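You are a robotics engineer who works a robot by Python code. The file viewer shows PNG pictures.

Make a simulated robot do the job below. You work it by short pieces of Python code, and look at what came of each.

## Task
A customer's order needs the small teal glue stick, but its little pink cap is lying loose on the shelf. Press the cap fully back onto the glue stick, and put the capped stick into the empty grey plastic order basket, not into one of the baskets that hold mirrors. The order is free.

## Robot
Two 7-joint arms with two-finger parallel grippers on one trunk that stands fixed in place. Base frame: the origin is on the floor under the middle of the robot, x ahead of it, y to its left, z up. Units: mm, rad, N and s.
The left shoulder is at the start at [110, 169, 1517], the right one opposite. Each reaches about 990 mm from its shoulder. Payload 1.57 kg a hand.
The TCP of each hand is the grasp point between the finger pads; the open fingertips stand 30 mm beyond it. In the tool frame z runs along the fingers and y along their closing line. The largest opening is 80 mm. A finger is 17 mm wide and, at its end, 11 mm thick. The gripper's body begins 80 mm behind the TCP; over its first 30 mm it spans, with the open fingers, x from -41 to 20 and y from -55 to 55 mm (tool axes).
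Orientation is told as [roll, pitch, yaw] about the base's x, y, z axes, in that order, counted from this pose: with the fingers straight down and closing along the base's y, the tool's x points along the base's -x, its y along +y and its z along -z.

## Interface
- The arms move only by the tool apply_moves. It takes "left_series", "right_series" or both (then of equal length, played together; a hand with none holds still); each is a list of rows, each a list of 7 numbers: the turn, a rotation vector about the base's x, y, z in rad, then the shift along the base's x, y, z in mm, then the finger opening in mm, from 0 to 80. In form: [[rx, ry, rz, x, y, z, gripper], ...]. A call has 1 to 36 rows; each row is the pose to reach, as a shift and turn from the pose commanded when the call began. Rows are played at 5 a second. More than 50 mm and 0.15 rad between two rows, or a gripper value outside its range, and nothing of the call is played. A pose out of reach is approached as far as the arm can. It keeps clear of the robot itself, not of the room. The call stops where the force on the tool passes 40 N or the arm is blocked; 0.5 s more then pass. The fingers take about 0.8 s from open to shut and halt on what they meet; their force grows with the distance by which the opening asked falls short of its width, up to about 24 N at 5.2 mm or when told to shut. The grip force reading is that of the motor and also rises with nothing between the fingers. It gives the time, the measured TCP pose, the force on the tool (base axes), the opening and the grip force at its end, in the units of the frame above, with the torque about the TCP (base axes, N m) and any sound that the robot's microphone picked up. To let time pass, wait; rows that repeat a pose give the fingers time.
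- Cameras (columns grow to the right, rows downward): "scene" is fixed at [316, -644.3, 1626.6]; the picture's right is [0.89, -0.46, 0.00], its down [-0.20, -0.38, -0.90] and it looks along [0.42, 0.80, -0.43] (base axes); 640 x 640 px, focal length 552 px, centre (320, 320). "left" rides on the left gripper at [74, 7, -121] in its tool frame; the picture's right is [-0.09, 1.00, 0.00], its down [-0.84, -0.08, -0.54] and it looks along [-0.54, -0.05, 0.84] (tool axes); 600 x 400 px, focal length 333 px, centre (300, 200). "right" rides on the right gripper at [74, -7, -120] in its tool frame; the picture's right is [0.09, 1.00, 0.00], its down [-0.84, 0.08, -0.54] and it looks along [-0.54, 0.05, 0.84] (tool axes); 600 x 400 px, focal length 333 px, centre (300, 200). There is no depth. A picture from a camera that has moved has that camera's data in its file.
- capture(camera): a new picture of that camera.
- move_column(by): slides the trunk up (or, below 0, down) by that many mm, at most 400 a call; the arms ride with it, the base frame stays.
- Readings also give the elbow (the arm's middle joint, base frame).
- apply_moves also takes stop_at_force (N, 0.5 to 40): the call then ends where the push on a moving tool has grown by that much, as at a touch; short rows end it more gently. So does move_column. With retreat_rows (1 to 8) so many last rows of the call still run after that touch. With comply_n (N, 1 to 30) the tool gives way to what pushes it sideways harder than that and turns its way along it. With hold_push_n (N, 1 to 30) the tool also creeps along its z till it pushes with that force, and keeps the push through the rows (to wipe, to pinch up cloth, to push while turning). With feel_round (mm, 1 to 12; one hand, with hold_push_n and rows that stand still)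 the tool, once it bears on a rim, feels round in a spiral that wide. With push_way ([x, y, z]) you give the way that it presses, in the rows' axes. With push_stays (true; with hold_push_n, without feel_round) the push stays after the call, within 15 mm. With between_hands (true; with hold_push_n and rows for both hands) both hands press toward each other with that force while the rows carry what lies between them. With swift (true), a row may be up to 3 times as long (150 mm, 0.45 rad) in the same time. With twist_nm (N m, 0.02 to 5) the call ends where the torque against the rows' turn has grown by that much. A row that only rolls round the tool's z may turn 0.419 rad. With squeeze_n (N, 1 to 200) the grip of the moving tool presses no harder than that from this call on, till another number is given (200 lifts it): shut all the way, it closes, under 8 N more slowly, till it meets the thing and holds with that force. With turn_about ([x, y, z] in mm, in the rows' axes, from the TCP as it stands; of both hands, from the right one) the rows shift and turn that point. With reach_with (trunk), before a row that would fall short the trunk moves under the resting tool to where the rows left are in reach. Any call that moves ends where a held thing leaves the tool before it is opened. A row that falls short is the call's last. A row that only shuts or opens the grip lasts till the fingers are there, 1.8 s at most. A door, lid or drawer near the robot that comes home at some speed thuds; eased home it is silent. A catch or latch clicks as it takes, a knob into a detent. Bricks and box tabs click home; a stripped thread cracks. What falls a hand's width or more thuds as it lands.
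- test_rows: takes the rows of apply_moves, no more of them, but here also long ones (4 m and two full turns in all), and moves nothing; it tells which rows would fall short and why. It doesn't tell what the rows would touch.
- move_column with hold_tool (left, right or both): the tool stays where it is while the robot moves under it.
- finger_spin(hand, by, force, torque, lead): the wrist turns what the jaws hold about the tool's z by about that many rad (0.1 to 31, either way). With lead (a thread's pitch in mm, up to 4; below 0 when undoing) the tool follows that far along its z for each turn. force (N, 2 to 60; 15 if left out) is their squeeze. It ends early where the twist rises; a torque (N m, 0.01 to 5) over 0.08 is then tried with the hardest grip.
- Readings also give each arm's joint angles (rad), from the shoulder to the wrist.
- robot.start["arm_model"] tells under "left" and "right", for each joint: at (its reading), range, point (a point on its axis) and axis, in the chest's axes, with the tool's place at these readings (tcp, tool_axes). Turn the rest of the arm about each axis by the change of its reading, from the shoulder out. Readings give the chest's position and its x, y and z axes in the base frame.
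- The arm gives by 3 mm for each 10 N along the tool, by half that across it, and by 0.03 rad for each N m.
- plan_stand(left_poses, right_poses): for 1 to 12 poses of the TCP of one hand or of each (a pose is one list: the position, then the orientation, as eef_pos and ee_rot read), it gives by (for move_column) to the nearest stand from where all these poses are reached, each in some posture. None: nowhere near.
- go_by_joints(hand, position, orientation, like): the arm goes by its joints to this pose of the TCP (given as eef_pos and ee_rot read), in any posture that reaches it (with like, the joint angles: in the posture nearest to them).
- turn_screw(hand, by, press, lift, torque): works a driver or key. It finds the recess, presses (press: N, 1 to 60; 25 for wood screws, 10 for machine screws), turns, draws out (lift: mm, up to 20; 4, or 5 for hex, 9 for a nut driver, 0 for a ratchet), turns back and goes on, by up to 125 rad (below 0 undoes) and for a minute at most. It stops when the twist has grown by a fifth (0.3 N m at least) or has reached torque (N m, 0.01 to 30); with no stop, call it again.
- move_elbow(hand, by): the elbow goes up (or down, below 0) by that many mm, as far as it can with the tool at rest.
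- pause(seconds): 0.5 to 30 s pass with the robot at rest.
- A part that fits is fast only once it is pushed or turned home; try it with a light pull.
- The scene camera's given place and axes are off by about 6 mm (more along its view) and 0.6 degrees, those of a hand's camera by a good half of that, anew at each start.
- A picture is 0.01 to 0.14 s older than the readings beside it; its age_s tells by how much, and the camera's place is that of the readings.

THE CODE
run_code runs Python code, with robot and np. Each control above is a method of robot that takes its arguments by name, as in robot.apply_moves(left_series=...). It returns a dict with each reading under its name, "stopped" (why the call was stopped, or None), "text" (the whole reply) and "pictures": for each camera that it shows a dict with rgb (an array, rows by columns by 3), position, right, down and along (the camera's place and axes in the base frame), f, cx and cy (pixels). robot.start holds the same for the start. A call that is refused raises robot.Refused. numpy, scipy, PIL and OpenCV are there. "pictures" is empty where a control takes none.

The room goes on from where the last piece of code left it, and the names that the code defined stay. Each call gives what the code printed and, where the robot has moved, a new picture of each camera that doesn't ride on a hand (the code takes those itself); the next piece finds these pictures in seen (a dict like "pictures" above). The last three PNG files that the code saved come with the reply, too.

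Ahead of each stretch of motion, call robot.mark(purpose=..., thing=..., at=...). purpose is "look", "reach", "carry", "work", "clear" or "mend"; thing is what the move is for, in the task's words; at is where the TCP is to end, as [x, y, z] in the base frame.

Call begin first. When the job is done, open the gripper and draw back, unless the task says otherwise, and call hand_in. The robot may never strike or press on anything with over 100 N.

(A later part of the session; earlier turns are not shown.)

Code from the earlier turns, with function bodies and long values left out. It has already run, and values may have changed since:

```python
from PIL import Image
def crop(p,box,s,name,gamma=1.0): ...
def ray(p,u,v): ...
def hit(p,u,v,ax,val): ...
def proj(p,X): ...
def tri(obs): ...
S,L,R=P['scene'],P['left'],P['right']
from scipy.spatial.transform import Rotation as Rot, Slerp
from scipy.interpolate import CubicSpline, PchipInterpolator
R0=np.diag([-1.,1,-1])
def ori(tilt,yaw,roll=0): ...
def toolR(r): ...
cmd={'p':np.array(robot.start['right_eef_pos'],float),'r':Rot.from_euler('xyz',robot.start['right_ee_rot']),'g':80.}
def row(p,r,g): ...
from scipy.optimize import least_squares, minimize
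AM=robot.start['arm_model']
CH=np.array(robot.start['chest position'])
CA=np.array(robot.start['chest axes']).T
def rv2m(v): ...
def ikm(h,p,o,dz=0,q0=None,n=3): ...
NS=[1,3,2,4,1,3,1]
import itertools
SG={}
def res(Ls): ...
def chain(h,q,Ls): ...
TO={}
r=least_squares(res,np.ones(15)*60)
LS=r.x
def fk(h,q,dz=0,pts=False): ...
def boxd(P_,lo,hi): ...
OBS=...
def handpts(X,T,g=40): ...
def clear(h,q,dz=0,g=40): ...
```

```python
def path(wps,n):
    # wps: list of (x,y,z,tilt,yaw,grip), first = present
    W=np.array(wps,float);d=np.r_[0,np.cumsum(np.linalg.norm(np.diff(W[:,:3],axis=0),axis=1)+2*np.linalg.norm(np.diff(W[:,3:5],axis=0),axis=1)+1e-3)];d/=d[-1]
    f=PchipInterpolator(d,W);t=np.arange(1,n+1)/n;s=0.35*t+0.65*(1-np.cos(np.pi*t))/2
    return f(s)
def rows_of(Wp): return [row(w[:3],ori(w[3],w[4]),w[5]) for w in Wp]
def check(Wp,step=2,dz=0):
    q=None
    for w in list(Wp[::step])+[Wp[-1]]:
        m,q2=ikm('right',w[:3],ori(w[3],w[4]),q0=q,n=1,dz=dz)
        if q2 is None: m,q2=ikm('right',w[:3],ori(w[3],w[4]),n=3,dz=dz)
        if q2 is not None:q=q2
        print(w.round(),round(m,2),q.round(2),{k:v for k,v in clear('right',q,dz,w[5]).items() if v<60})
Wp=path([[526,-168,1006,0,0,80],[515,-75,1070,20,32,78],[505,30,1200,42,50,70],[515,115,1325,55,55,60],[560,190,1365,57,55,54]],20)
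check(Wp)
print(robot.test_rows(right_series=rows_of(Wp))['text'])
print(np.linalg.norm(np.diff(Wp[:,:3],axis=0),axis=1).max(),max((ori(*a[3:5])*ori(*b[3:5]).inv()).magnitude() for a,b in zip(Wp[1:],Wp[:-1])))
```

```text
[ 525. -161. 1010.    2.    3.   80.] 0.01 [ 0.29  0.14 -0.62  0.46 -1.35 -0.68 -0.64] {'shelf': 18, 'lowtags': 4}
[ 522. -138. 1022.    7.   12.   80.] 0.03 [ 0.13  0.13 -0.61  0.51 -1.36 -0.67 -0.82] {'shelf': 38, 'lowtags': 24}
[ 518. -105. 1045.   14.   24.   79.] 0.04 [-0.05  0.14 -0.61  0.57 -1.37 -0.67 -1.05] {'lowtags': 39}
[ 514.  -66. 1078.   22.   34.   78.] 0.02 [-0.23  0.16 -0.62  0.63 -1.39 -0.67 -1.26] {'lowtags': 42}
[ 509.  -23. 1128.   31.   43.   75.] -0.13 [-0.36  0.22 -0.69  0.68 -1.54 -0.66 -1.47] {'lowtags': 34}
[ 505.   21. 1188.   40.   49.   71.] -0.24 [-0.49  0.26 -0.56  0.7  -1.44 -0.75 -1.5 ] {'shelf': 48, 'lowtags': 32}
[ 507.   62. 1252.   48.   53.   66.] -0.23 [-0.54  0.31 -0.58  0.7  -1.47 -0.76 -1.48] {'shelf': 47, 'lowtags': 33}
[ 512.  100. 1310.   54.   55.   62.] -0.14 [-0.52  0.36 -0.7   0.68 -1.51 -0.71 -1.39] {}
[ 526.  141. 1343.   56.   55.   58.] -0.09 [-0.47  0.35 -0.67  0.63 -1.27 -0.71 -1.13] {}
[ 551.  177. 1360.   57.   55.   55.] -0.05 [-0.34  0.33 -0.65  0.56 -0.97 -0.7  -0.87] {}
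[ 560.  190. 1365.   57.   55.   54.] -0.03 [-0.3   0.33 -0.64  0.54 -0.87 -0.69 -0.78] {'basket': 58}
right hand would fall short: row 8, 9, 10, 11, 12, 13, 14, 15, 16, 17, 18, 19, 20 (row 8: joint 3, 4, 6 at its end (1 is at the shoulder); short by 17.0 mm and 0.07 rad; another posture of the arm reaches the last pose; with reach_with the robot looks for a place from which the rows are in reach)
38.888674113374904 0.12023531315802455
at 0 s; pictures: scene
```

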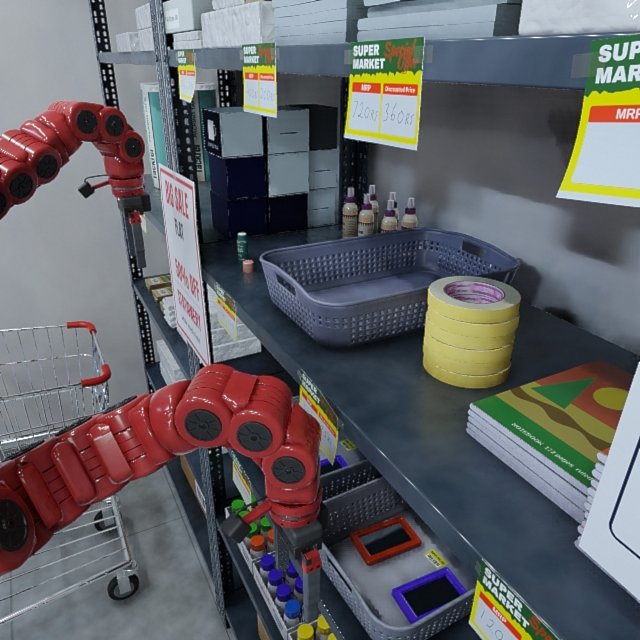

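```python
for p in ([580,218,1355],[600,245,1350],[625,285,1340],[660,331,1268],[670,386,1345]):
    for tilt in (57,62):
        m,q=ikm('right',np.array(p),ori(tilt,55),n=1);print(p,tilt,round(m,2),q,{k:v for k,v in clear('right',q).items() if v<60} if q is not None else None)
rg=np.array(AM['right']['range']);sc=np.array(NS,float)
def clearv(q,g=60):
    X,T,A=fk('right',q,0,True);hp,hr=handpts(X,T,g)
    Pp=np.vstack([A[:-2],hp,X+T@[0,g/2+5,25],X+T@[0,-g/2-5,25]]);rr=np.r_[np.ones(9)*65,np.ones(len(A)-11)*50,hr,10,10]
    return np.array([(boxd(Pp,*b)-rr).min() for b in OBS.values()]),X,T
qs=np.array(AM['right']['at']);qs[5]=-0.68
goal=np.array([590,232,1350.]);og=ori(60,55)
mg,qg=ikm('right',goal,og,n=1);print(mg,qg)
tt=np.linspace(0,1,17)
def bez(c,t): t=t[:,None];return (1-t)**3*qs+3*(1-t)**2*t*c[:7]+3*(1-t)*t**2*c[7:]+t**3*qg
def cost(c):
    Q=bez(c,tt);o=[];Xs=[];Ts=[]
    for t,q in zip(tt,Q):
        cl,X,T=clearv(q);Xs.append(X);Ts.append(T)
        o+=list(np.maximum(0,min(45,10+200*t)-cl)*2)
        mm=min(0.1,0.5*t);o+=list(np.maximum(0,mm-np.minimum(q-rg[:,0],rg[:,1]-q)*sc)*500)
    o+=list(np.diff(Xs,axis=0).ravel())
    for a,b in zip(Ts[1:],Ts[:-1]): o+=list(Rot.from_matrix(a@b.T).as_rotvec()*250)
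    return np.array(o)
r=least_squares(cost,np.r_[qs*2/3+qg/3,qs/3+qg*2/3],max_nfev=40);cB=r.x
for q in bez(cB,tt):
    cl,X,T=clearv(q);print(X.round(),np.degrees(Rot.from_matrix(T@R0).as_euler('xyz')).round(),int(cl.min()),(np.minimum(q-rg[:,0],rg[:,1]-q)*sc).min().round(2),q.round(2))
```

```text
[580, 218, 1355] 57 0.06 [-0.23   0.321 -0.596  0.489 -0.654 -0.659 -0.624] {'basket': 41}
[580, 218, 1355] 62 0.12 [-0.294  0.299 -0.57   0.518 -0.603 -0.642 -0.675] {'basket': 40}
[600, 245, 1350] 57 0.17 [-0.176  0.334 -0.543  0.438 -0.463 -0.624 -0.476] {'basket': 25}
[600, 245, 1350] 62 0.22 [-0.239  0.308 -0.516  0.467 -0.425 -0.606 -0.53 ] {'basket': 24}
[625, 285, 1340] 57 0.35 [-0.17   0.367 -0.454  0.367 -0.246 -0.564 -0.31 ] {'basket': 17}
[625, 285, 1340] 62 0.4 [-0.229  0.338 -0.428  0.398 -0.225 -0.547 -0.367] {'basket': 16}
[660, 331, 1268] 57 0.68 [-0.306  0.375 -0.289  0.29  -0.03  -0.455 -0.26 ] {'sign': 53, 'shelf': 9, 'basket': 0, 'lowtags': 7}
[660, 331, 1268] 62 0.74 [-0.351  0.346 -0.258  0.316  0.014 -0.434 -0.299] {'sign': 53, 'shelf': -1, 'basket': 0, 'lowtags': -6}
[670, 386, 1345] 57 0.46 [-0.72   0.494  0.009  0.194  0.226 -0.428 -0.207] {'sign': 20, 'tag1': 58, 'basket': 32}
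[670, 386, 1345] 62 0.56 [-0.713  0.46   0.009  0.229  0.248 -0.413 -0.205] {'sign': 24, 'basket': 27}
0.15005658979514935 [-0.244  0.309 -0.553  0.483 -0.532 -0.631 -0.585]
[ 531. -172. 1008.] [-1. -1.  0.] 0 0.0 [ 0.33  0.14 -0.61  0.45 -1.32 -0.68 -0.58]
[ 527. -142. 1014.] [-1. -5.  2.] 20 0.04 [ 0.16  0.13 -0.6   0.49 -1.33 -0.67 -0.61]
[ 523. -115. 1027.] [-1. -9.  5.] 32 0.07 [-0.    0.13 -0.59  0.53 -1.36 -0.66 -0.64]
[ 519.  -89. 1045.] [ -2. -13.   8.] 41 0.09 [-0.16  0.14 -0.58  0.56 -1.41 -0.65 -0.66]
[ 514.  -61. 1067.] [ -2. -16.  11.] 44 0.1 [-0.3   0.16 -0.58  0.58 -1.46 -0.65 -0.68]
[ 508.  -31. 1090.] [ -2. -19.  14.] 54 0.1 [-0.43  0.17 -0.58  0.6  -1.51 -0.64 -0.7 ]
[ 501.    1. 1115.] [ -2. -22.  17.] 63 0.1 [-0.54  0.2  -0.58  0.61 -1.56 -0.64 -0.71]
[ 495.   32. 1141.] [ -1. -25.  20.] 61 0.1 [-0.63  0.22 -0.58  0.62 -1.59 -0.64 -0.72]
[ 490.   64. 1169.] [  0. -28.  22.] 54 0.09 [-0.7   0.24 -0.58  0.62 -1.61 -0.65 -0.72]
[ 487.   94. 1199.] [  1. -32.  25.] 54 0.1 [-0.75  0.27 -0.58  0.62 -1.61 -0.65 -0.72]
[ 488.  122. 1231.] [  2. -36.  28.] 50 0.1 [-0.77  0.29 -0.58  0.61 -1.59 -0.65 -0.71]
[ 494.  148. 1265.] [  2. -41.  31.] 41 0.1 [-0.77  0.31 -0.58  0.6  -1.53 -0.65 -0.7 ]
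[ 505.  172. 1299.] [  2. -45.  35.] 43 0.1 [-0.73  0.32 -0.58  0.58 -1.43 -0.65 -0.69]
[ 521.  194. 1329.] [  0. -50.  40.] 62 0.1 [-0.66  0.33 -0.58  0.56 -1.29 -0.65 -0.67]
[ 542.  214. 1351.] [ -2. -54.  46.] 46 0.11 [-0.56  0.33 -0.57  0.54 -1.09 -0.64 -0.65]
[ 566.  228. 1359.] [ -4. -58.  52.] 27 0.13 [-0.42  0.33 -0.56  0.51 -0.84 -0.64 -0.62]
[ 590.  232. 1350.] [  0. -60.  55.] 5 0.15 [-0.24  0.31 -0.55  0.48 -0.53 -0.63 -0.58]
at 0 s; pictures: none, as the robot has not moved
```

```python
LOG=[]
def state(r):
    return {k[6:]:r[k] for k in r if k.startswith('right_')}
def play(Wp,**kw):
    r=robot.apply_moves(right_series=rows_of(Wp),**kw)
    w=Wp[-1];cmd.update(p=np.array(w[:3],float),r=ori(w[3],w[4]),g=w[5],w=np.array(w,float))
    print('stopped:',r['stopped']);print('\n'.join(l for l in r['text'].split('\n') if not l.startswith('left_') and not l.startswith('chest axes')))
    return r
def snap(n=6,cam='right'):
    ims=[];ps=[];rs=[];D=[]
    for i in range(n):
        r=robot.capture(camera=cam);p=r['pictures'][cam];ims.append(p['rgb'].astype(float));D.append(r)
    p=dict(p);p['rgb']=np.mean(ims,0).round().astype(np.uint8);p['flt']=np.mean(ims,0)
    p['tcp']=np.array(r.get('right_eef_pos',[0,0,0]),float);p['rot']=np.array(r.get('right_ee_rot',[0,0,0]),float)
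    return p
Wp=path([[526,-168,1006,0,0,80],[519,-112,1026,9,5,79],[512,-58,1067,16,11,76],[498,34,1141,25,20,70],[491,124,1231,36,28,63],[506,174,1299,45,35,58],[523,198,1329,50,40,56],[548,224,1348,54,45,54]],22)
t=robot.test_rows(right_series=rows_of(Wp))['text'];print(t)
if 'short' not in t:
    robot.mark(purpose='reach',thing='pink cap',at=[548,224,1348])
    r=play(Wp)
    H1=snap();crop(H1,(0,0,600,400),2,'r.png',0.8)
    Image.open('r.png').rotate(180).save('r.png')
    print({k:v for k,v in H1.items() if k not in('rgb','flt')})
```

```text
every row is in reach
stopped: None
time_s: 6.0
right_eef_pos: [546.6, 221.2, 1347.0]
right_ee_rot: [0.005, -0.94, 0.783]
right_contact_force: [0.2, 0.6, 0.5]
right_ft_torque: [0.03, 0.01, -0.01]
right_finger_gap: 54.1
right_grasp_force: 0.1
right_joint angles: [-0.546, 0.333, -0.518, 0.534, -0.955, -0.667, -0.583]
right_elbow: [271.5, 92.9, 1353.0]
right joints allow a turn about the tool's z of: [3.491, -2.443]
trunk travel left (down, up): [-831.0, 59.0]
chest position: [3.3, 3.1, 1431.1]
{'position': array([ 453. ,  118.1, 1359.4]), 'right': array([-0.745,  0.664, -0.07 ]), 'down': array([-0.013,  0.091,  0.996]), 'along': array([ 0.667,  0.742, -0.059]), 'f': 333.2, 'cx': 300.0, 'cy': 200.0, 'age_s': 0.039, 'tcp': array([0., 0., 0.]), 'rot': array([0., 0., 0.])}
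at 6 s; pictures: scene, r.png
```

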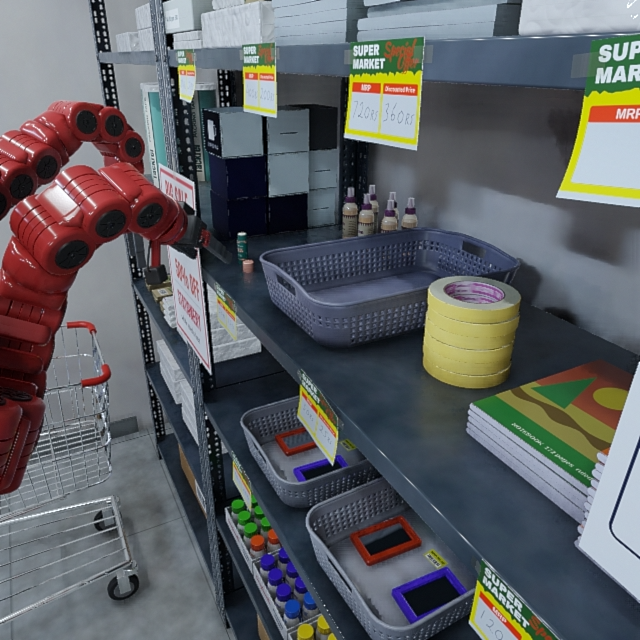

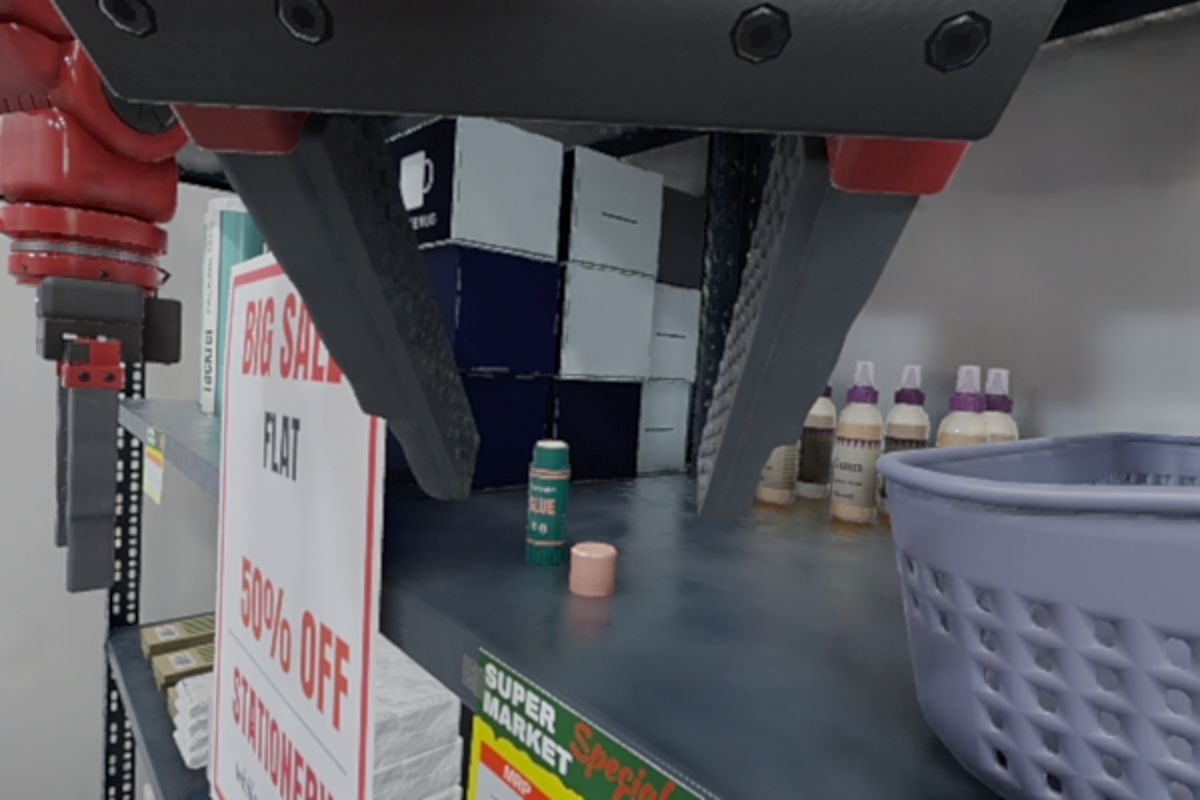

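```python
def up(p):
    q=dict(p);q['rgb']=p['rgb'][::-1,::-1].copy();q['flt']=p['flt'][::-1,::-1].copy();q['right']=-p['right'];q['down']=-p['down'];return q
def hsnap(r,n=8):
    p=up(snap(n));p['tcp']=np.array(r['right_eef_pos'],float);p['rot']=np.array(r['right_ee_rot'],float);p['gap']=r['right_finger_gap'];return p
U1=hsnap(r)
print(robot.capture(camera='right')['text'])
for i in range(3):
    p=robot.capture(camera='right')['pictures']['right'];print(list(p['position']),list(p['along']))
S1=snap(10,'scene')
print('stick top',tri([(U1,276,221.5),(S1,242.1,233.6)]))
print('cap top',tri([(U1,296.7,274.5),(S1,248.3,262)]))
print('tag corner',tri([(U1,239,324),(S1,215.5,283)]))
print('box corner',tri([(U1,229,59),(S1,219.5,112)]),tri([(U1,228,186),(S1,227,200.5)]))
print('bottle',tri([(U1,432,181),(S1,351,187)]))
print('sign edge',[hit(U1,u,v,0,585) for u,v in [(193,210),(186,398)]])
crop(U1,(245,205,325,305),12,'r.png',0.8)
crop(S1,(150,150,330,380),5,'s.png',0.8)
```

```text
taken
[np.float64(453.0), np.float64(118.1), np.float64(1359.4)] [np.float64(0.6674), np.float64(0.7423), np.float64(-0.0587)]
[np.float64(453.0), np.float64(118.1), np.float64(1359.4)] [np.float64(0.6674), np.float64(0.7423), np.float64(-0.0587)]
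[np.float64(453.0), np.float64(118.1), np.float64(1359.4)] [np.float64(0.6674), np.float64(0.7423), np.float64(-0.0587)]
stick top (array([ 681.788,  406.737, 1308.115]), [array([1.6, 3.7]), array([-1., -2.])])
cap top (array([ 677.876,  364.149, 1260.236]), [array([0.5, 3.7]), array([-0.3, -1.8])])
tag corner (array([ 604.368,  353.273, 1231.056]), [array([-0.7,  3.7]), array([ 0.2, -1.5])])
box corner (array([ 702.321,  567.484, 1527.64 ]), [array([2.4, 1.7]), array([-1.8, -0.8])]) (array([ 701.977,  552.323, 1341.917]), [array([1.1, 1.3]), array([-0.8, -0.8])])
bottle (array([ 911.747,  352.669, 1379.15 ]), [array([-1.8, -5.2]), array([1.2, 3.7])])
sign edge [array([ 585.   ,  411.477, 1325.162]), array([ 585.   ,  405.487, 1147.682])]
at 6 s; pictures: r.png, s.png
```

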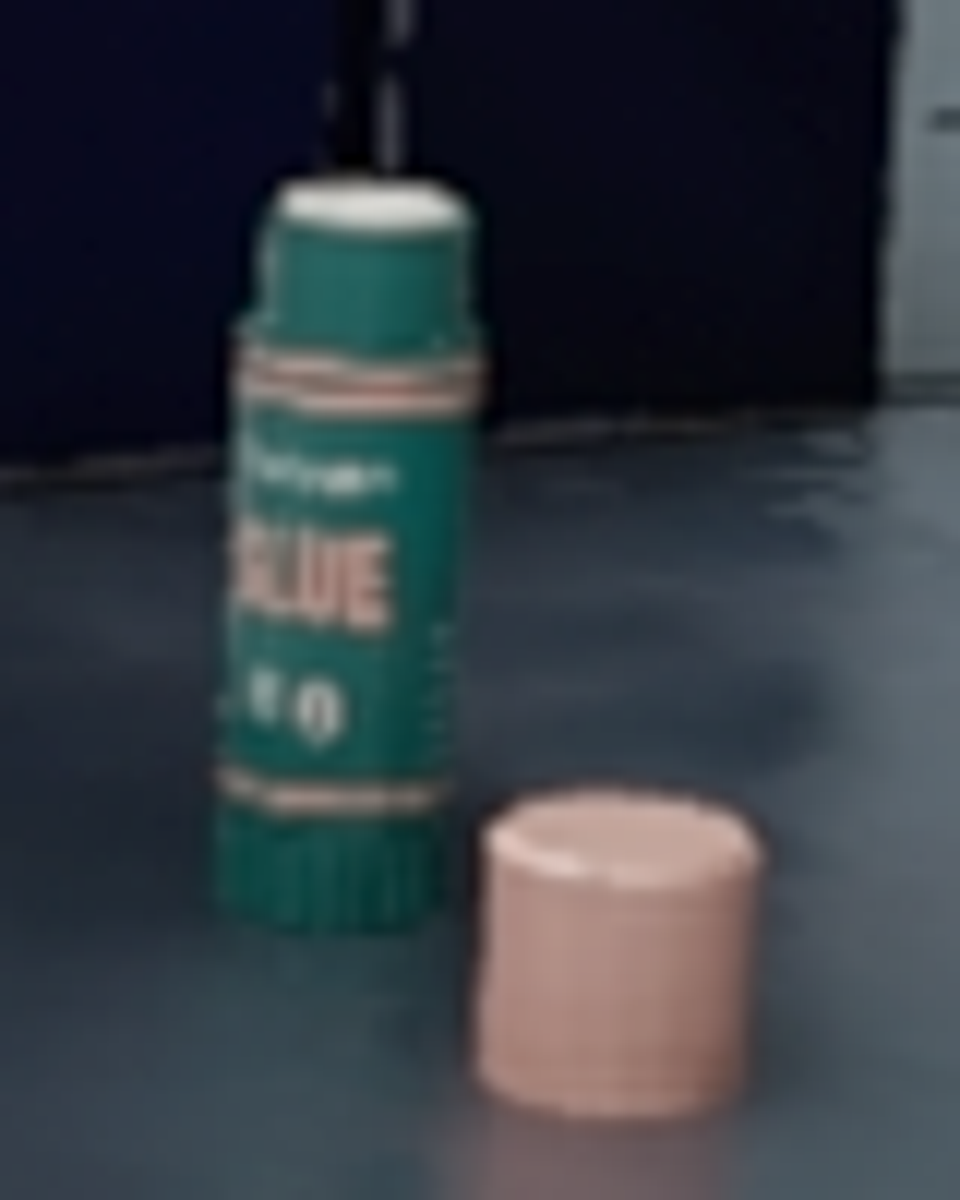

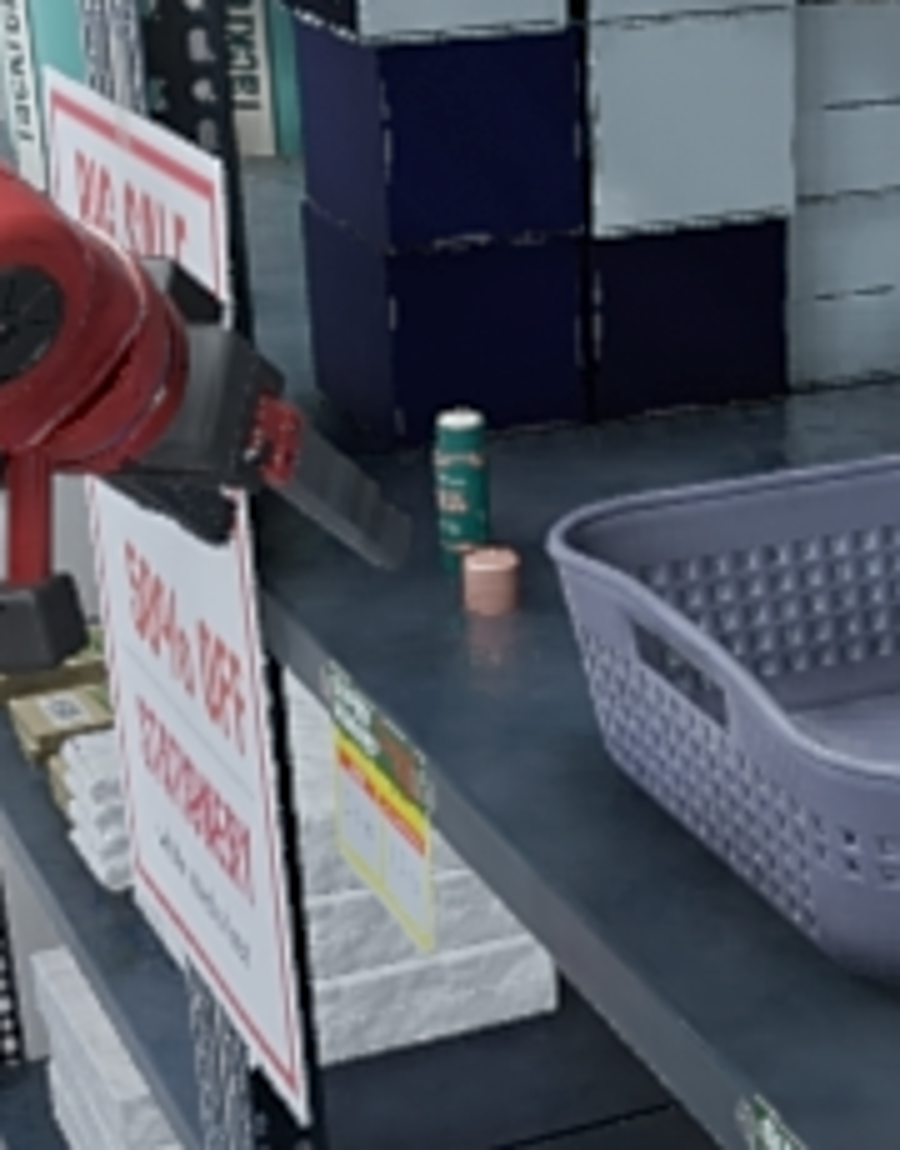

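```python
for zr in (1310,1318,1326):
    print(zr,'hand',[hit(U1,u,v,2,zr)[:2].round() for u,v in [(598,247),(540,246),(480,241),(450,236),(439,231),(460,225),(500,222),(555,217)]])
    print(zr,'scene',[hit(S1,u,v,2,zr)[:2].round() for u,v in [(312,300),(290,281),(270,265),(260,258),(268,251.5),(300,245),(360,236),(420,229)]])
for zs in (1235,1240,1245):
    print(zs,'edge',hit(U1,195,292,2,zs),hit(U1,355,396,2,zs),'cap',hit(U1,296,294.3,2,zs),'stick',hit(U1,272.5,279.7,2,zs),'basket',hit(U1,485,387,2,zs))
crop(U1,(420,190,600,400),5,'r.png',0.8)
crop(S1,(250,215,530,360),4,'s.png',0.8)
```

```text
1310 hand [array([937., 167.]), array([862., 204.]), array([823., 247.]), array([822., 277.]), array([850., 303.]), array([962., 325.]), array([1123.,  321.]), array([1552.,  322.])]
1310 scene [array([648.,  18.]), array([652., 102.]), array([653., 186.]), array([652., 229.]), array([678., 256.]), array([747., 264.]), array([878., 262.]), array([1014.,  248.])]
1318 hand [array([859., 159.]), array([796., 190.]), array([763., 226.]), array([762., 251.]), array([785., 273.]), array([879., 291.]), array([1015.,  288.]), array([1374.,  289.])]
1318 scene [array([640.,   1.]), array([643.,  83.]), array([644., 165.]), array([643., 206.]), array([669., 233.]), array([736., 241.]), array([864., 239.]), array([997., 225.])]
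1326 hand [array([780., 151.]), array([730., 176.]), array([703., 205.]), array([702., 226.]), array([721., 243.]), array([797., 258.]), array([906., 255.]), array([1196.,  256.])]
1326 scene [array([631., -16.]), array([635.,  64.]), array([636., 144.]), array([635., 184.]), array([660., 210.]), array([725., 218.]), array([850., 216.]), array([979., 203.])]
1235 edge [ 605.576  442.003 1235.   ] [ 609.891  231.998 1235.   ] cap [ 694.324  382.165 1235.   ] stick [ 703.331  436.772 1235.   ] basket [ 687.031  187.526 1235.   ]
1240 edge [ 599.443  428.984 1240.   ] [ 603.585  227.42  1240.   ] cap [ 684.625  371.552 1240.   ] stick [ 693.269  423.964 1240.   ] basket [ 677.625  184.735 1240.   ]
1245 edge [ 593.311  415.966 1245.   ] [ 597.279  222.842 1245.   ] cap [ 674.925  360.938 1245.   ] stick [ 683.208  411.156 1245.   ] basket [ 668.218  181.945 1245.   ]
at 6 s; pictures: r.png, s.png
```

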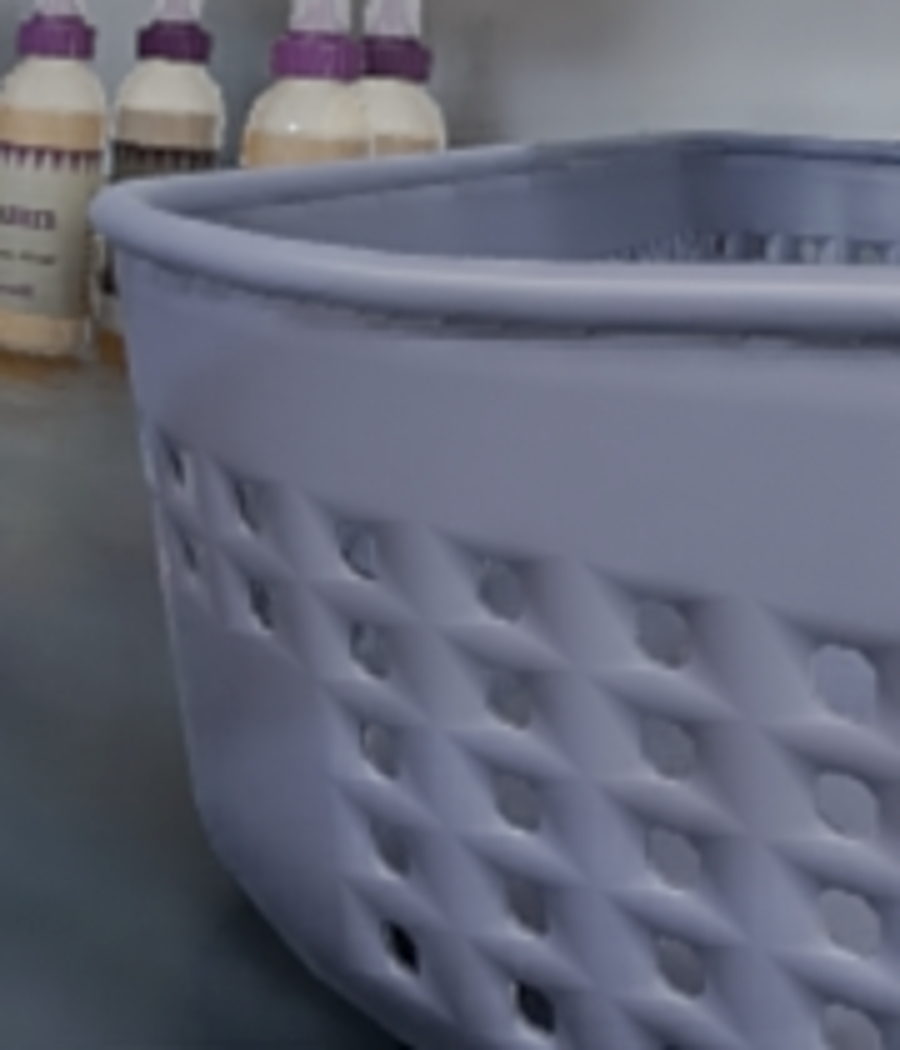

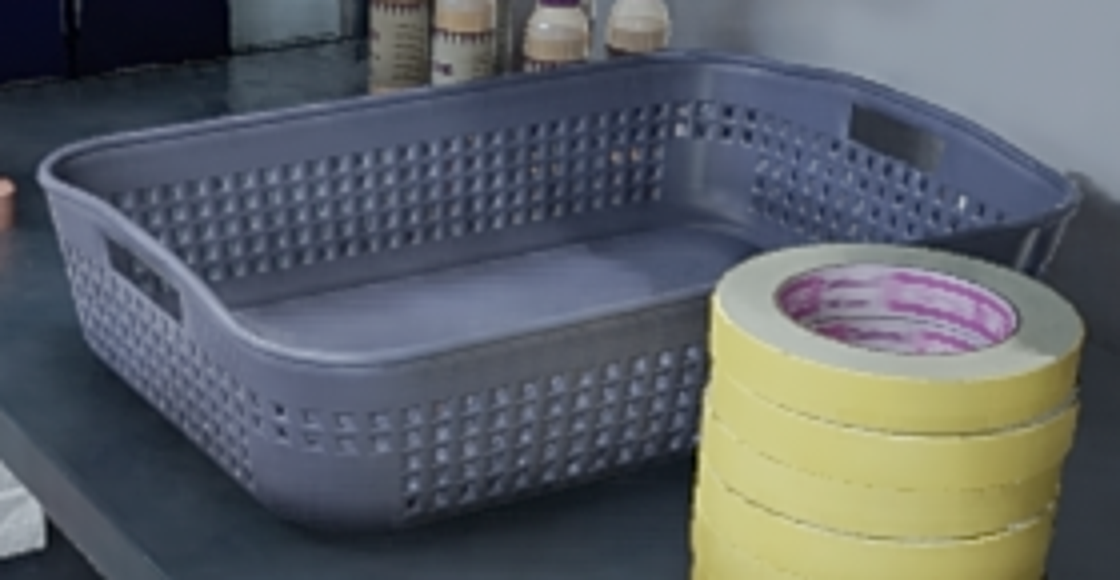

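```python
Wp=path([cmd['w'],[632,313,1318,54,48,44]],8)
t=robot.test_rows(right_series=rows_of(Wp))['text'];print(t)
if 'short' not in t:
    robot.mark(purpose='reach',thing='pink cap',at=[632,313,1318])
    r=play(Wp)
    U2=hsnap(r);crop(U2,(0,0,600,400),2,'r.png',0.8)
    S2=snap(6,'scene')
```

```text
every row is in reach
stopped: None
time_s: 8.3
right_eef_pos: [630.8, 311.0, 1317.3]
right_ee_rot: [-0.001, -0.943, 0.836]
right_contact_force: [0.1, -1.2, 0.5]
right_ft_torque: [-0.04, 0.03, -0.01]
right_finger_gap: 43.9
right_grasp_force: 0.1
right_joint angles: [-0.161, 0.387, -0.494, 0.309, -0.415, -0.517, -0.124]
right_elbow: [372.4, 67.5, 1339.4]
right joints allow a turn about the tool's z of: [3.142, -2.967]
trunk travel left (down, up): [-831.0, 59.0]
chest position: [3.7, 3.1, 1431.6]
at 8 s; pictures: scene, r.png
```

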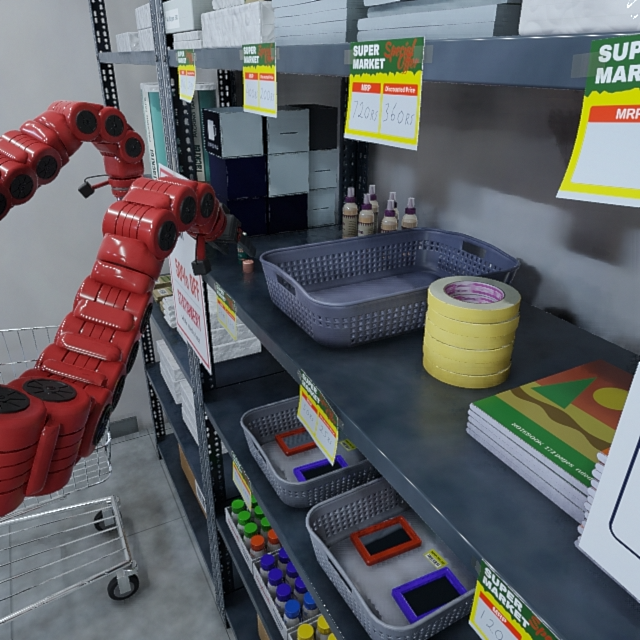

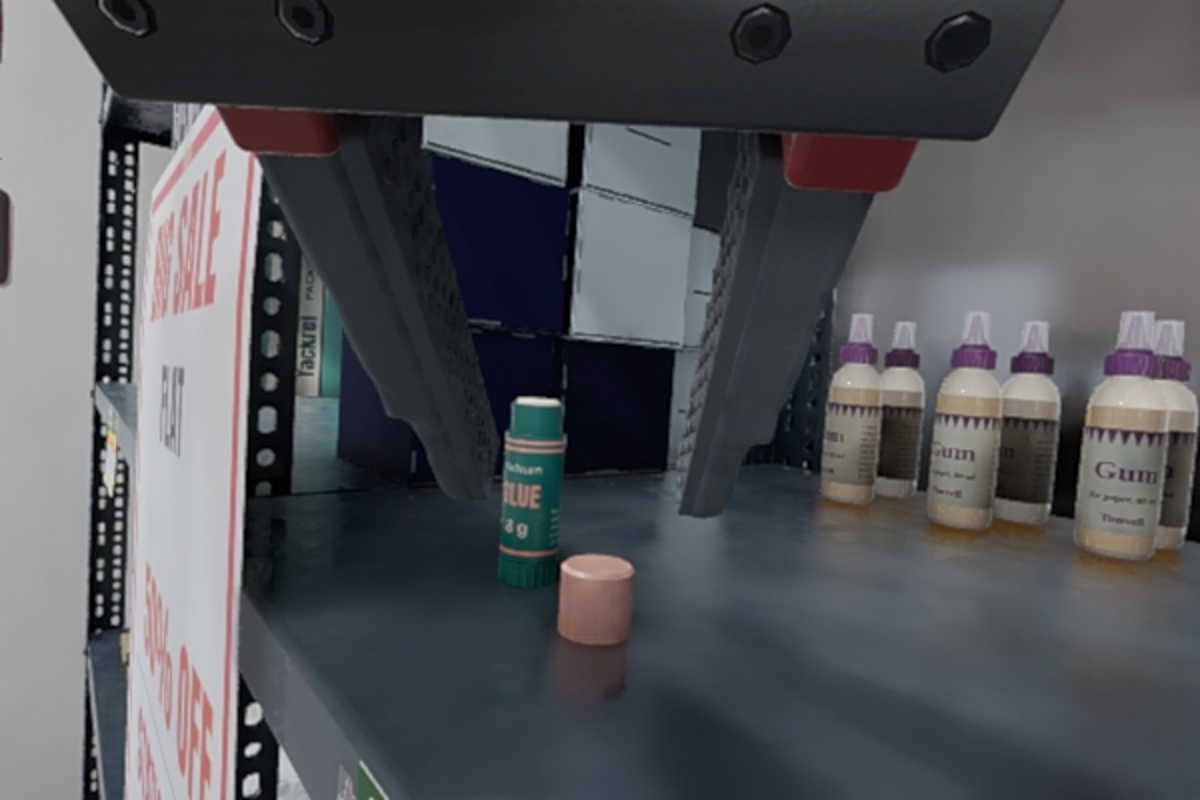

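```python
from scipy.ndimage import map_coordinates, gaussian_filter
from PIL import ImageDraw
def projN(p,X):
    d=np.asarray(X,float)-p['position'];z=d@p['along']
    return np.stack([p['cx']+p['f']*(d@p['right'])/z,p['cy']+p['f']*(d@p['down'])/z],-1)
def cyl_pts(p,x,y,r,kind,vals):
    # kind: 'L','R' side (vals = z list); ('F',z) front arc / ('B',z) back arc (vals = angles)
    c=np.array([x,y]);d=p['position'][:2]-c;D=np.linalg.norm(d);a0=np.arctan2(d[1],d[0]);vals=np.array(vals,float)
    if kind in('L','R'):
        a=a0+(1 if kind=='R' else -1)*np.arccos(r/D);return np.c_[np.full(len(vals),x+r*np.cos(a)),np.full(len(vals),y+r*np.sin(a)),vals]
    a=a0+vals+(np.pi if kind[0]=='B' else 0);return np.c_[x+r*np.cos(a),y+r*np.sin(a),np.full(len(vals),kind[1])]
def find_edges(p,uv,w=2.5):
    t=np.gradient(uv,axis=0);t/=np.linalg.norm(t,axis=1)[:,None];n=np.c_[t[:,1],-t[:,0]]
    s=np.arange(-w-1,w+1.01,0.1);out=[]
    im=p.setdefault('sm',gaussian_filter(p['flt'],(0.5,0.5,0)))
    Q=uv[:,None,:]+s[None,:,None]*n[:,None,:]
    V=np.stack([map_coordinates(im[...,c],[Q[...,1]-.5,Q[...,0]-.5],order=3) for c in range(3)],-1)
    G=np.linalg.norm(np.gradient(V,axis=1),axis=2);G[:,:10]=0;G[:,-10:]=0
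    i=G.argmax(1);return uv+s[i][:,None]*n,n,G.max(1)*10
def overlay(p,box,s,name,sets,gamma=0.8):
    crop(p,box,s,name,gamma);I=Image.open(name);d=ImageDraw.Draw(I)
    for pts,col in sets:
        for u,v in pts:
            x,y=(u-box[0])*s,(v-box[1])*s;d.ellipse([x-1.5,y-1.5,x+1.5,y+1.5],fill=col)
    I.save(name)
print(tri([(U1,276,221.7),(U2,269,200.5)]),tri([(U1,272.5,279.7),(U2,263.8,289)]))
print(tri([(U1,432,181),(U2,488.5,156)]),tri([(U1,426,258),(U2,479,261)]))
print('sign',[hit(U2,u,v,0,585) for u,v in [(131,92),(118,398)]])
T=toolR(Rot.from_euler('xyz',U2['rot']))
fp=[U2['tcp']+T@[x,s*22,z] for s in(-1,1) for x in(-8.5,8.5) for z in (30,20,10,0,-20,-40,-60)]
overlay(U2,(180,130,400,330),5.5,'r.png',[(projN(U2,fp),'yellow')],0.6)
crop(U2,(235,190,335,330),9,'r2.png',0.8)
```

```text
(array([ 667.63 ,  391.594, 1314.769]), [array([ 0.2, -0.2]), array([-0.4,  0.3])]) (array([ 678.179,  404.982, 1247.786]), [array([-0.1, -0.3]), array([0.1, 0.5])])
(array([ 935.647,  361.726, 1372.904]), [array([-0.2, -0.3]), array([0.4, 0.4])]) (array([ 941.214,  362.187, 1254.285]), [array([ 0. , -0.2]), array([0. , 0.3])])
sign [array([ 585.   ,  415.055, 1372.486]), array([ 585.   ,  411.274, 1194.831])]
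at 8 s; pictures: r.png, r2.png
```

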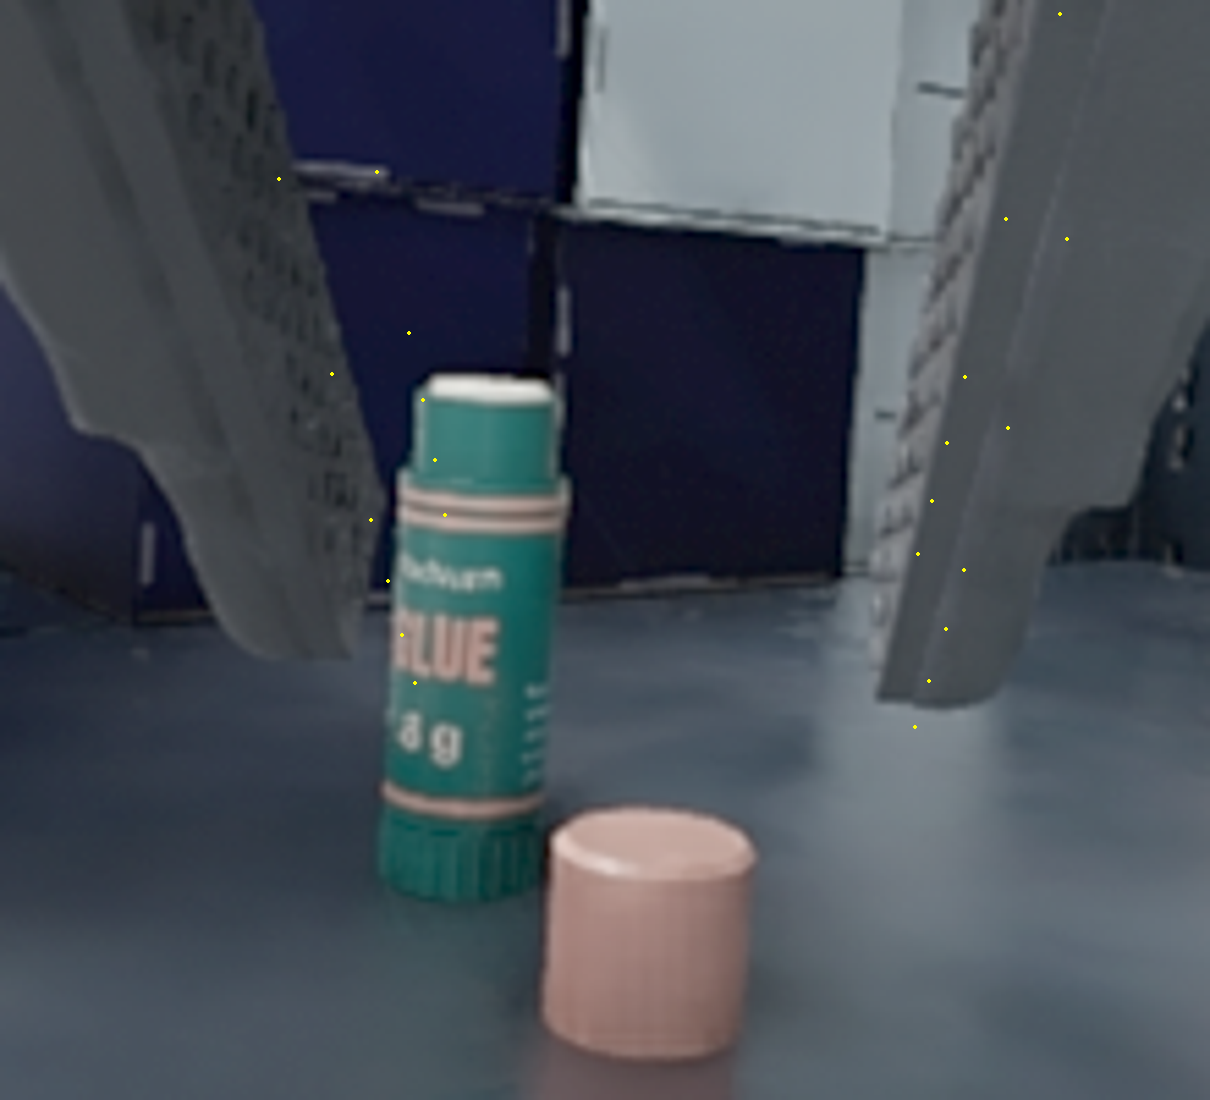

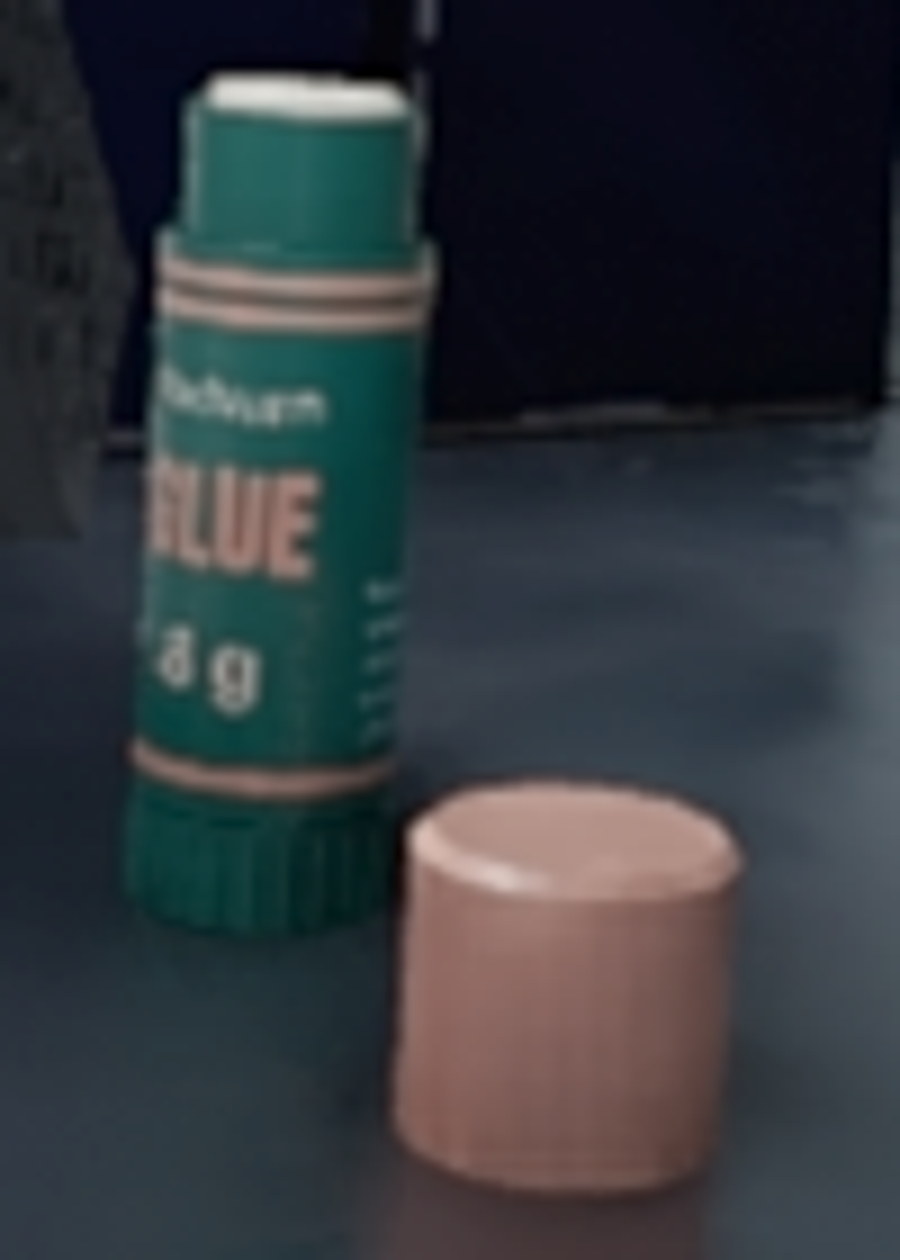

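```python
U0=dict(R);U0['flt']=R['rgb'].astype(float);U0=up(U0);U0['tcp']=np.array(robot.start['right_eef_pos']);U0['rot']=np.array(robot.start['right_ee_rot']);U0['gap']=80.1
for U in (U0,U1,U2):
    T=toolR(Rot.from_euler('xyz',U['rot']));print(T.T@(U['position']-U['tcp']),T.T@U['right'],T.T@U['down'],T.T@U['along'])
tiles=[]
for U,cs in ((U0,[(207,246),(377,259)]),(U1,[(234,249),(348,258)]),(U2,[(244,249),(340,257)])):
    col=[]
    for u,v in cs:
        a=U['flt'][v-25:v+10,u-20:u+20];a=np.clip((a-15)/(100-15),0,1)*255
        col.append(np.array(Image.fromarray(a.astype(np.uint8)).resize((400,350),Image.BICUBIC)))
    tiles.append(np.vstack(col))
Image.fromarray(np.hstack(tiles)).save('r.png')
crop(U2,(0,0,600,280),2.6,'r2.png',0.55)
```

```text
[  73.247   -7.247 -119.847] [-0.092 -0.996 -0.   ] [ 0.836 -0.078  0.543] [-0.54  0.05  0.84]
[  72.009   -6.453 -119.655] [-0.092 -0.996  0.002] [ 0.836 -0.076  0.543] [-0.54   0.051  0.84 ]
[  71.671   -5.161 -120.372] [-0.093 -0.996 -0.003] [ 0.837 -0.079  0.541] [-0.539  0.048  0.841]
at 8 s; pictures: r.png, r2.png
```

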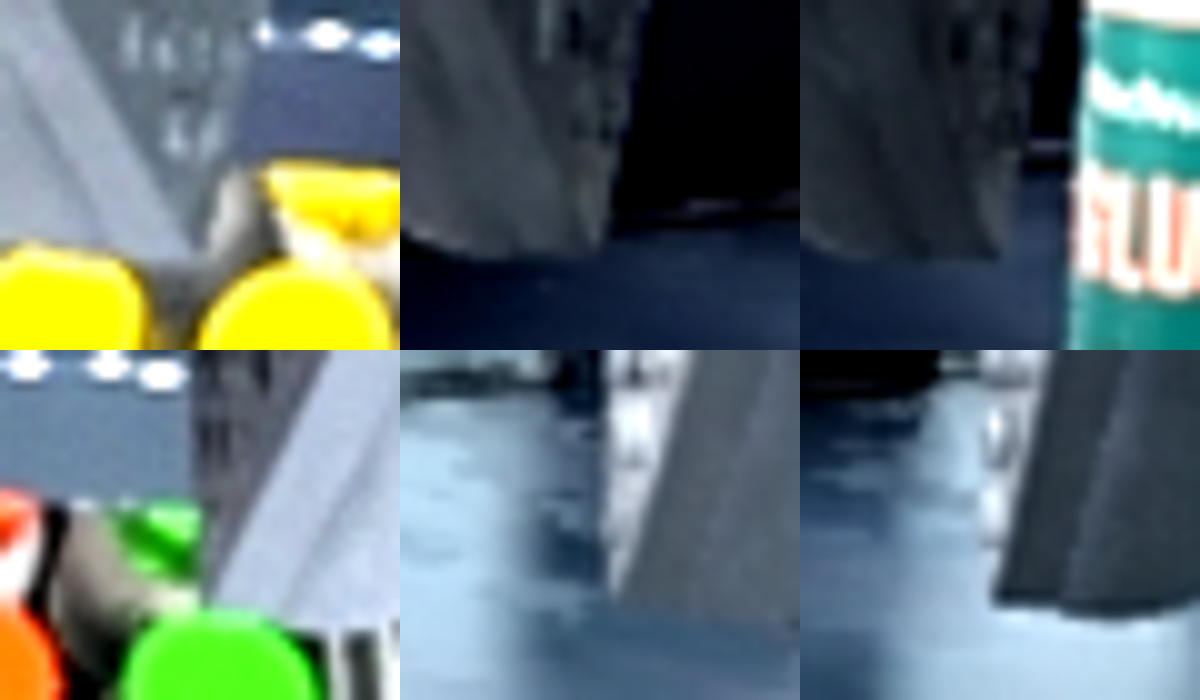

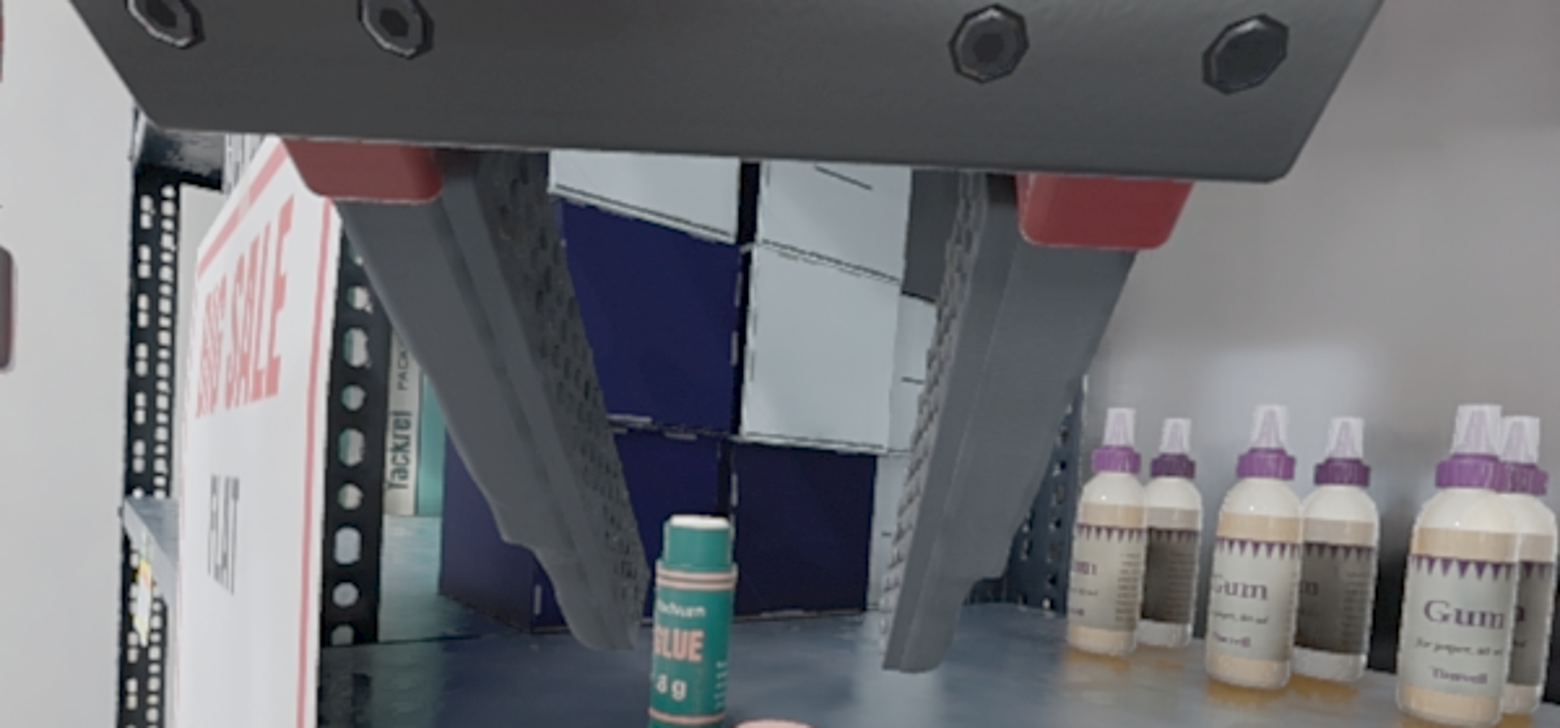

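```python
print(robot.capture(camera='right').keys())
# nominal mount (upright picture axes) in tool frame
Mn=np.array([[-0.0923,-0.9957,0.0],[0.8363,-0.0775,0.5425],[-0.540,0.050,0.840]]).T
u_,s_,v_=np.linalg.svd(Mn);Mn=u_@v_;cn=np.array([73.6,-6.9,-120.2])
tips=[(80.1,207.0,247.0,377.5,260.0),(54.1,234.0,249.3,349.0,258.0),(43.9,244.0,250.0,339.2,257.3)]
def mount(x): return cn+x[:3],Mn@rv2m(x[3:6])
def rs(x):
    c,M=mount(x);cam=dict(position=c,right=M[:,0],down=M[:,1],along=M[:,2],f=333.2,cx=300,cy=200);o=[]
    for g,a,b,cc,d in tips:
        o+=list((projN(cam,[[8.5+x[7],g/2+x[6],30+x[8]],[8.5+x[7],-g/2-x[6],30+x[8]]]).ravel()-[a,b,cc,d])/0.4)
    # symmetric screws and body edge on the plane x=20
    o+=list((projN(cam,[[20+x[12],x[9],x[11]],[20+x[12],x[10],x[11]],[20+x[12],-x[10],x[11]],[20+x[12],-x[9],x[11]]]).ravel()-np.array([163,13,395,22,989,43,1245,54])/2.6)/1.0)
    return np.r_[o,x[:3]/2.5,x[3:6]/0.005,x[7]/0.7,x[8]/0.7,x[12]/0.7]
f=least_squares(rs,np.r_[np.zeros(9),35,20,-90,0]);print(f.x,f.fun.round(1));XM=f.x[:6].copy()
def fix(U,x=None):
    x=XM if x is None else x
    C=np.c_[U['right'],U['down'],U['along']];u_,s_,v_=np.linalg.svd(C);C=u_@v_
    T=C@Mn.T;tcp=U['position']-T@cn;c,M=mount(x);C2=T@M
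    V=dict(U);V.update(position=tcp+T@c,right=C2[:,0],down=C2[:,1],along=C2[:,2],tcp2=tcp,T=T);return V
V1,V2=fix(U1),fix(U2)
for V in (V1,V2): print(V['tcp2'],V['tcp'],np.degrees(Rot.from_matrix(V['T']@R0).as_euler('xyz')))
print(tri([(V1,276,221.7),(V2,269,200.5)]),tri([(V1,272.5,279.7),(V2,263.8,289)]))
for zs in (1240,1243,1246):
    print(zs,hit(V1,296,294.3,2,zs),hit(V2,297,316,2,zs),hit(V1,272.5,279.7,2,zs),hit(V2,263.8,289.3,2,zs))
```

```text
dict_keys(['stopped', 'text', 'taken', 'pictures'])
[ -0.44   -3.466   2.177   0.001   0.001   0.009   0.841   0.165  -0.171
  33.448  18.372 -89.676  -0.13 ] [ 0.6  0.3 -0.6  0.4 -0.8 -0.4  1.6  0.1  0.3 -0.1 -0.8 -0.2 -0.1 -0.7
  0.  -0.5 -0.   0.7 -0.1  0.5 -0.2 -1.4  0.9  0.2  0.1  1.8  0.2 -0.2
 -0.2]
[ 547.142  222.601 1348.024] [ 546.6  221.2 1347. ] [  0.408 -53.878  44.824]
[ 630.401  312.699 1318.761] [ 630.8  311.  1317.3] [ -0.256 -53.954  47.945]
(array([ 672.446,  391.86 , 1314.182]), [array([ 0.2, -0.2]), array([-0.3,  0.3])]) (array([ 681.963,  404.835, 1247.245]), [array([-0.1, -0.3]), array([0.1, 0.4])])
1240 [ 686.83   369.796 1240.   ] [ 684.438  367.831 1240.   ] [ 696.107  422.715 1240.   ] [ 694.126  422.914 1240.   ]
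1243 [ 681.006  363.396 1243.   ] [ 679.739  362.289 1243.   ] [ 690.048  414.975 1243.   ] [ 689.102  415.517 1243.   ]
1246 [ 675.182  356.996 1246.   ] [ 675.041  356.747 1246.   ] [ 683.99   407.234 1246.   ] [ 684.077  408.12  1246.   ]
at 8 s; pictures: none, as the robot has not moved
```

```python
Wp=path([cmd['w'],[655,334.5,1284,54,48,40]],5)
robot.mark(purpose='reach',thing='pink cap',at=[655,334.5,1284])
r=play(Wp)
U3=hsnap(r);V3=fix(U3);crop(U3,(0,0,600,400),2,'r.png',0.8)
print(V3['tcp2'],np.degrees(Rot.from_matrix(V3['T']@R0).as_euler('xyz')))
S3=snap(6,'scene')
```

```text
stopped: None
time_s: 9.8
right_eef_pos: [654.3, 332.7, 1285.2]
right_ee_rot: [-0.002, -0.941, 0.837]
right_contact_force: [0.2, 0.3, 0.1]
right_ft_torque: [-0.03, 0.0, -0.02]
right_finger_gap: 41.0
right_grasp_force: 0.0
right_joint angles: [-0.152, 0.407, -0.449, 0.246, -0.314, -0.452, -0.051]
right_elbow: [394.1, 64.1, 1334.2]
right joints allow a turn about the tool's z of: [2.967, -3.316]
trunk travel left (down, up): [-831.0, 59.0]
chest position: [3.5, 2.9, 1432.8]
[ 654.238  332.64  1285.692] [ -0.284 -53.845  47.942]
at 10 s; pictures: scene, r.png
```

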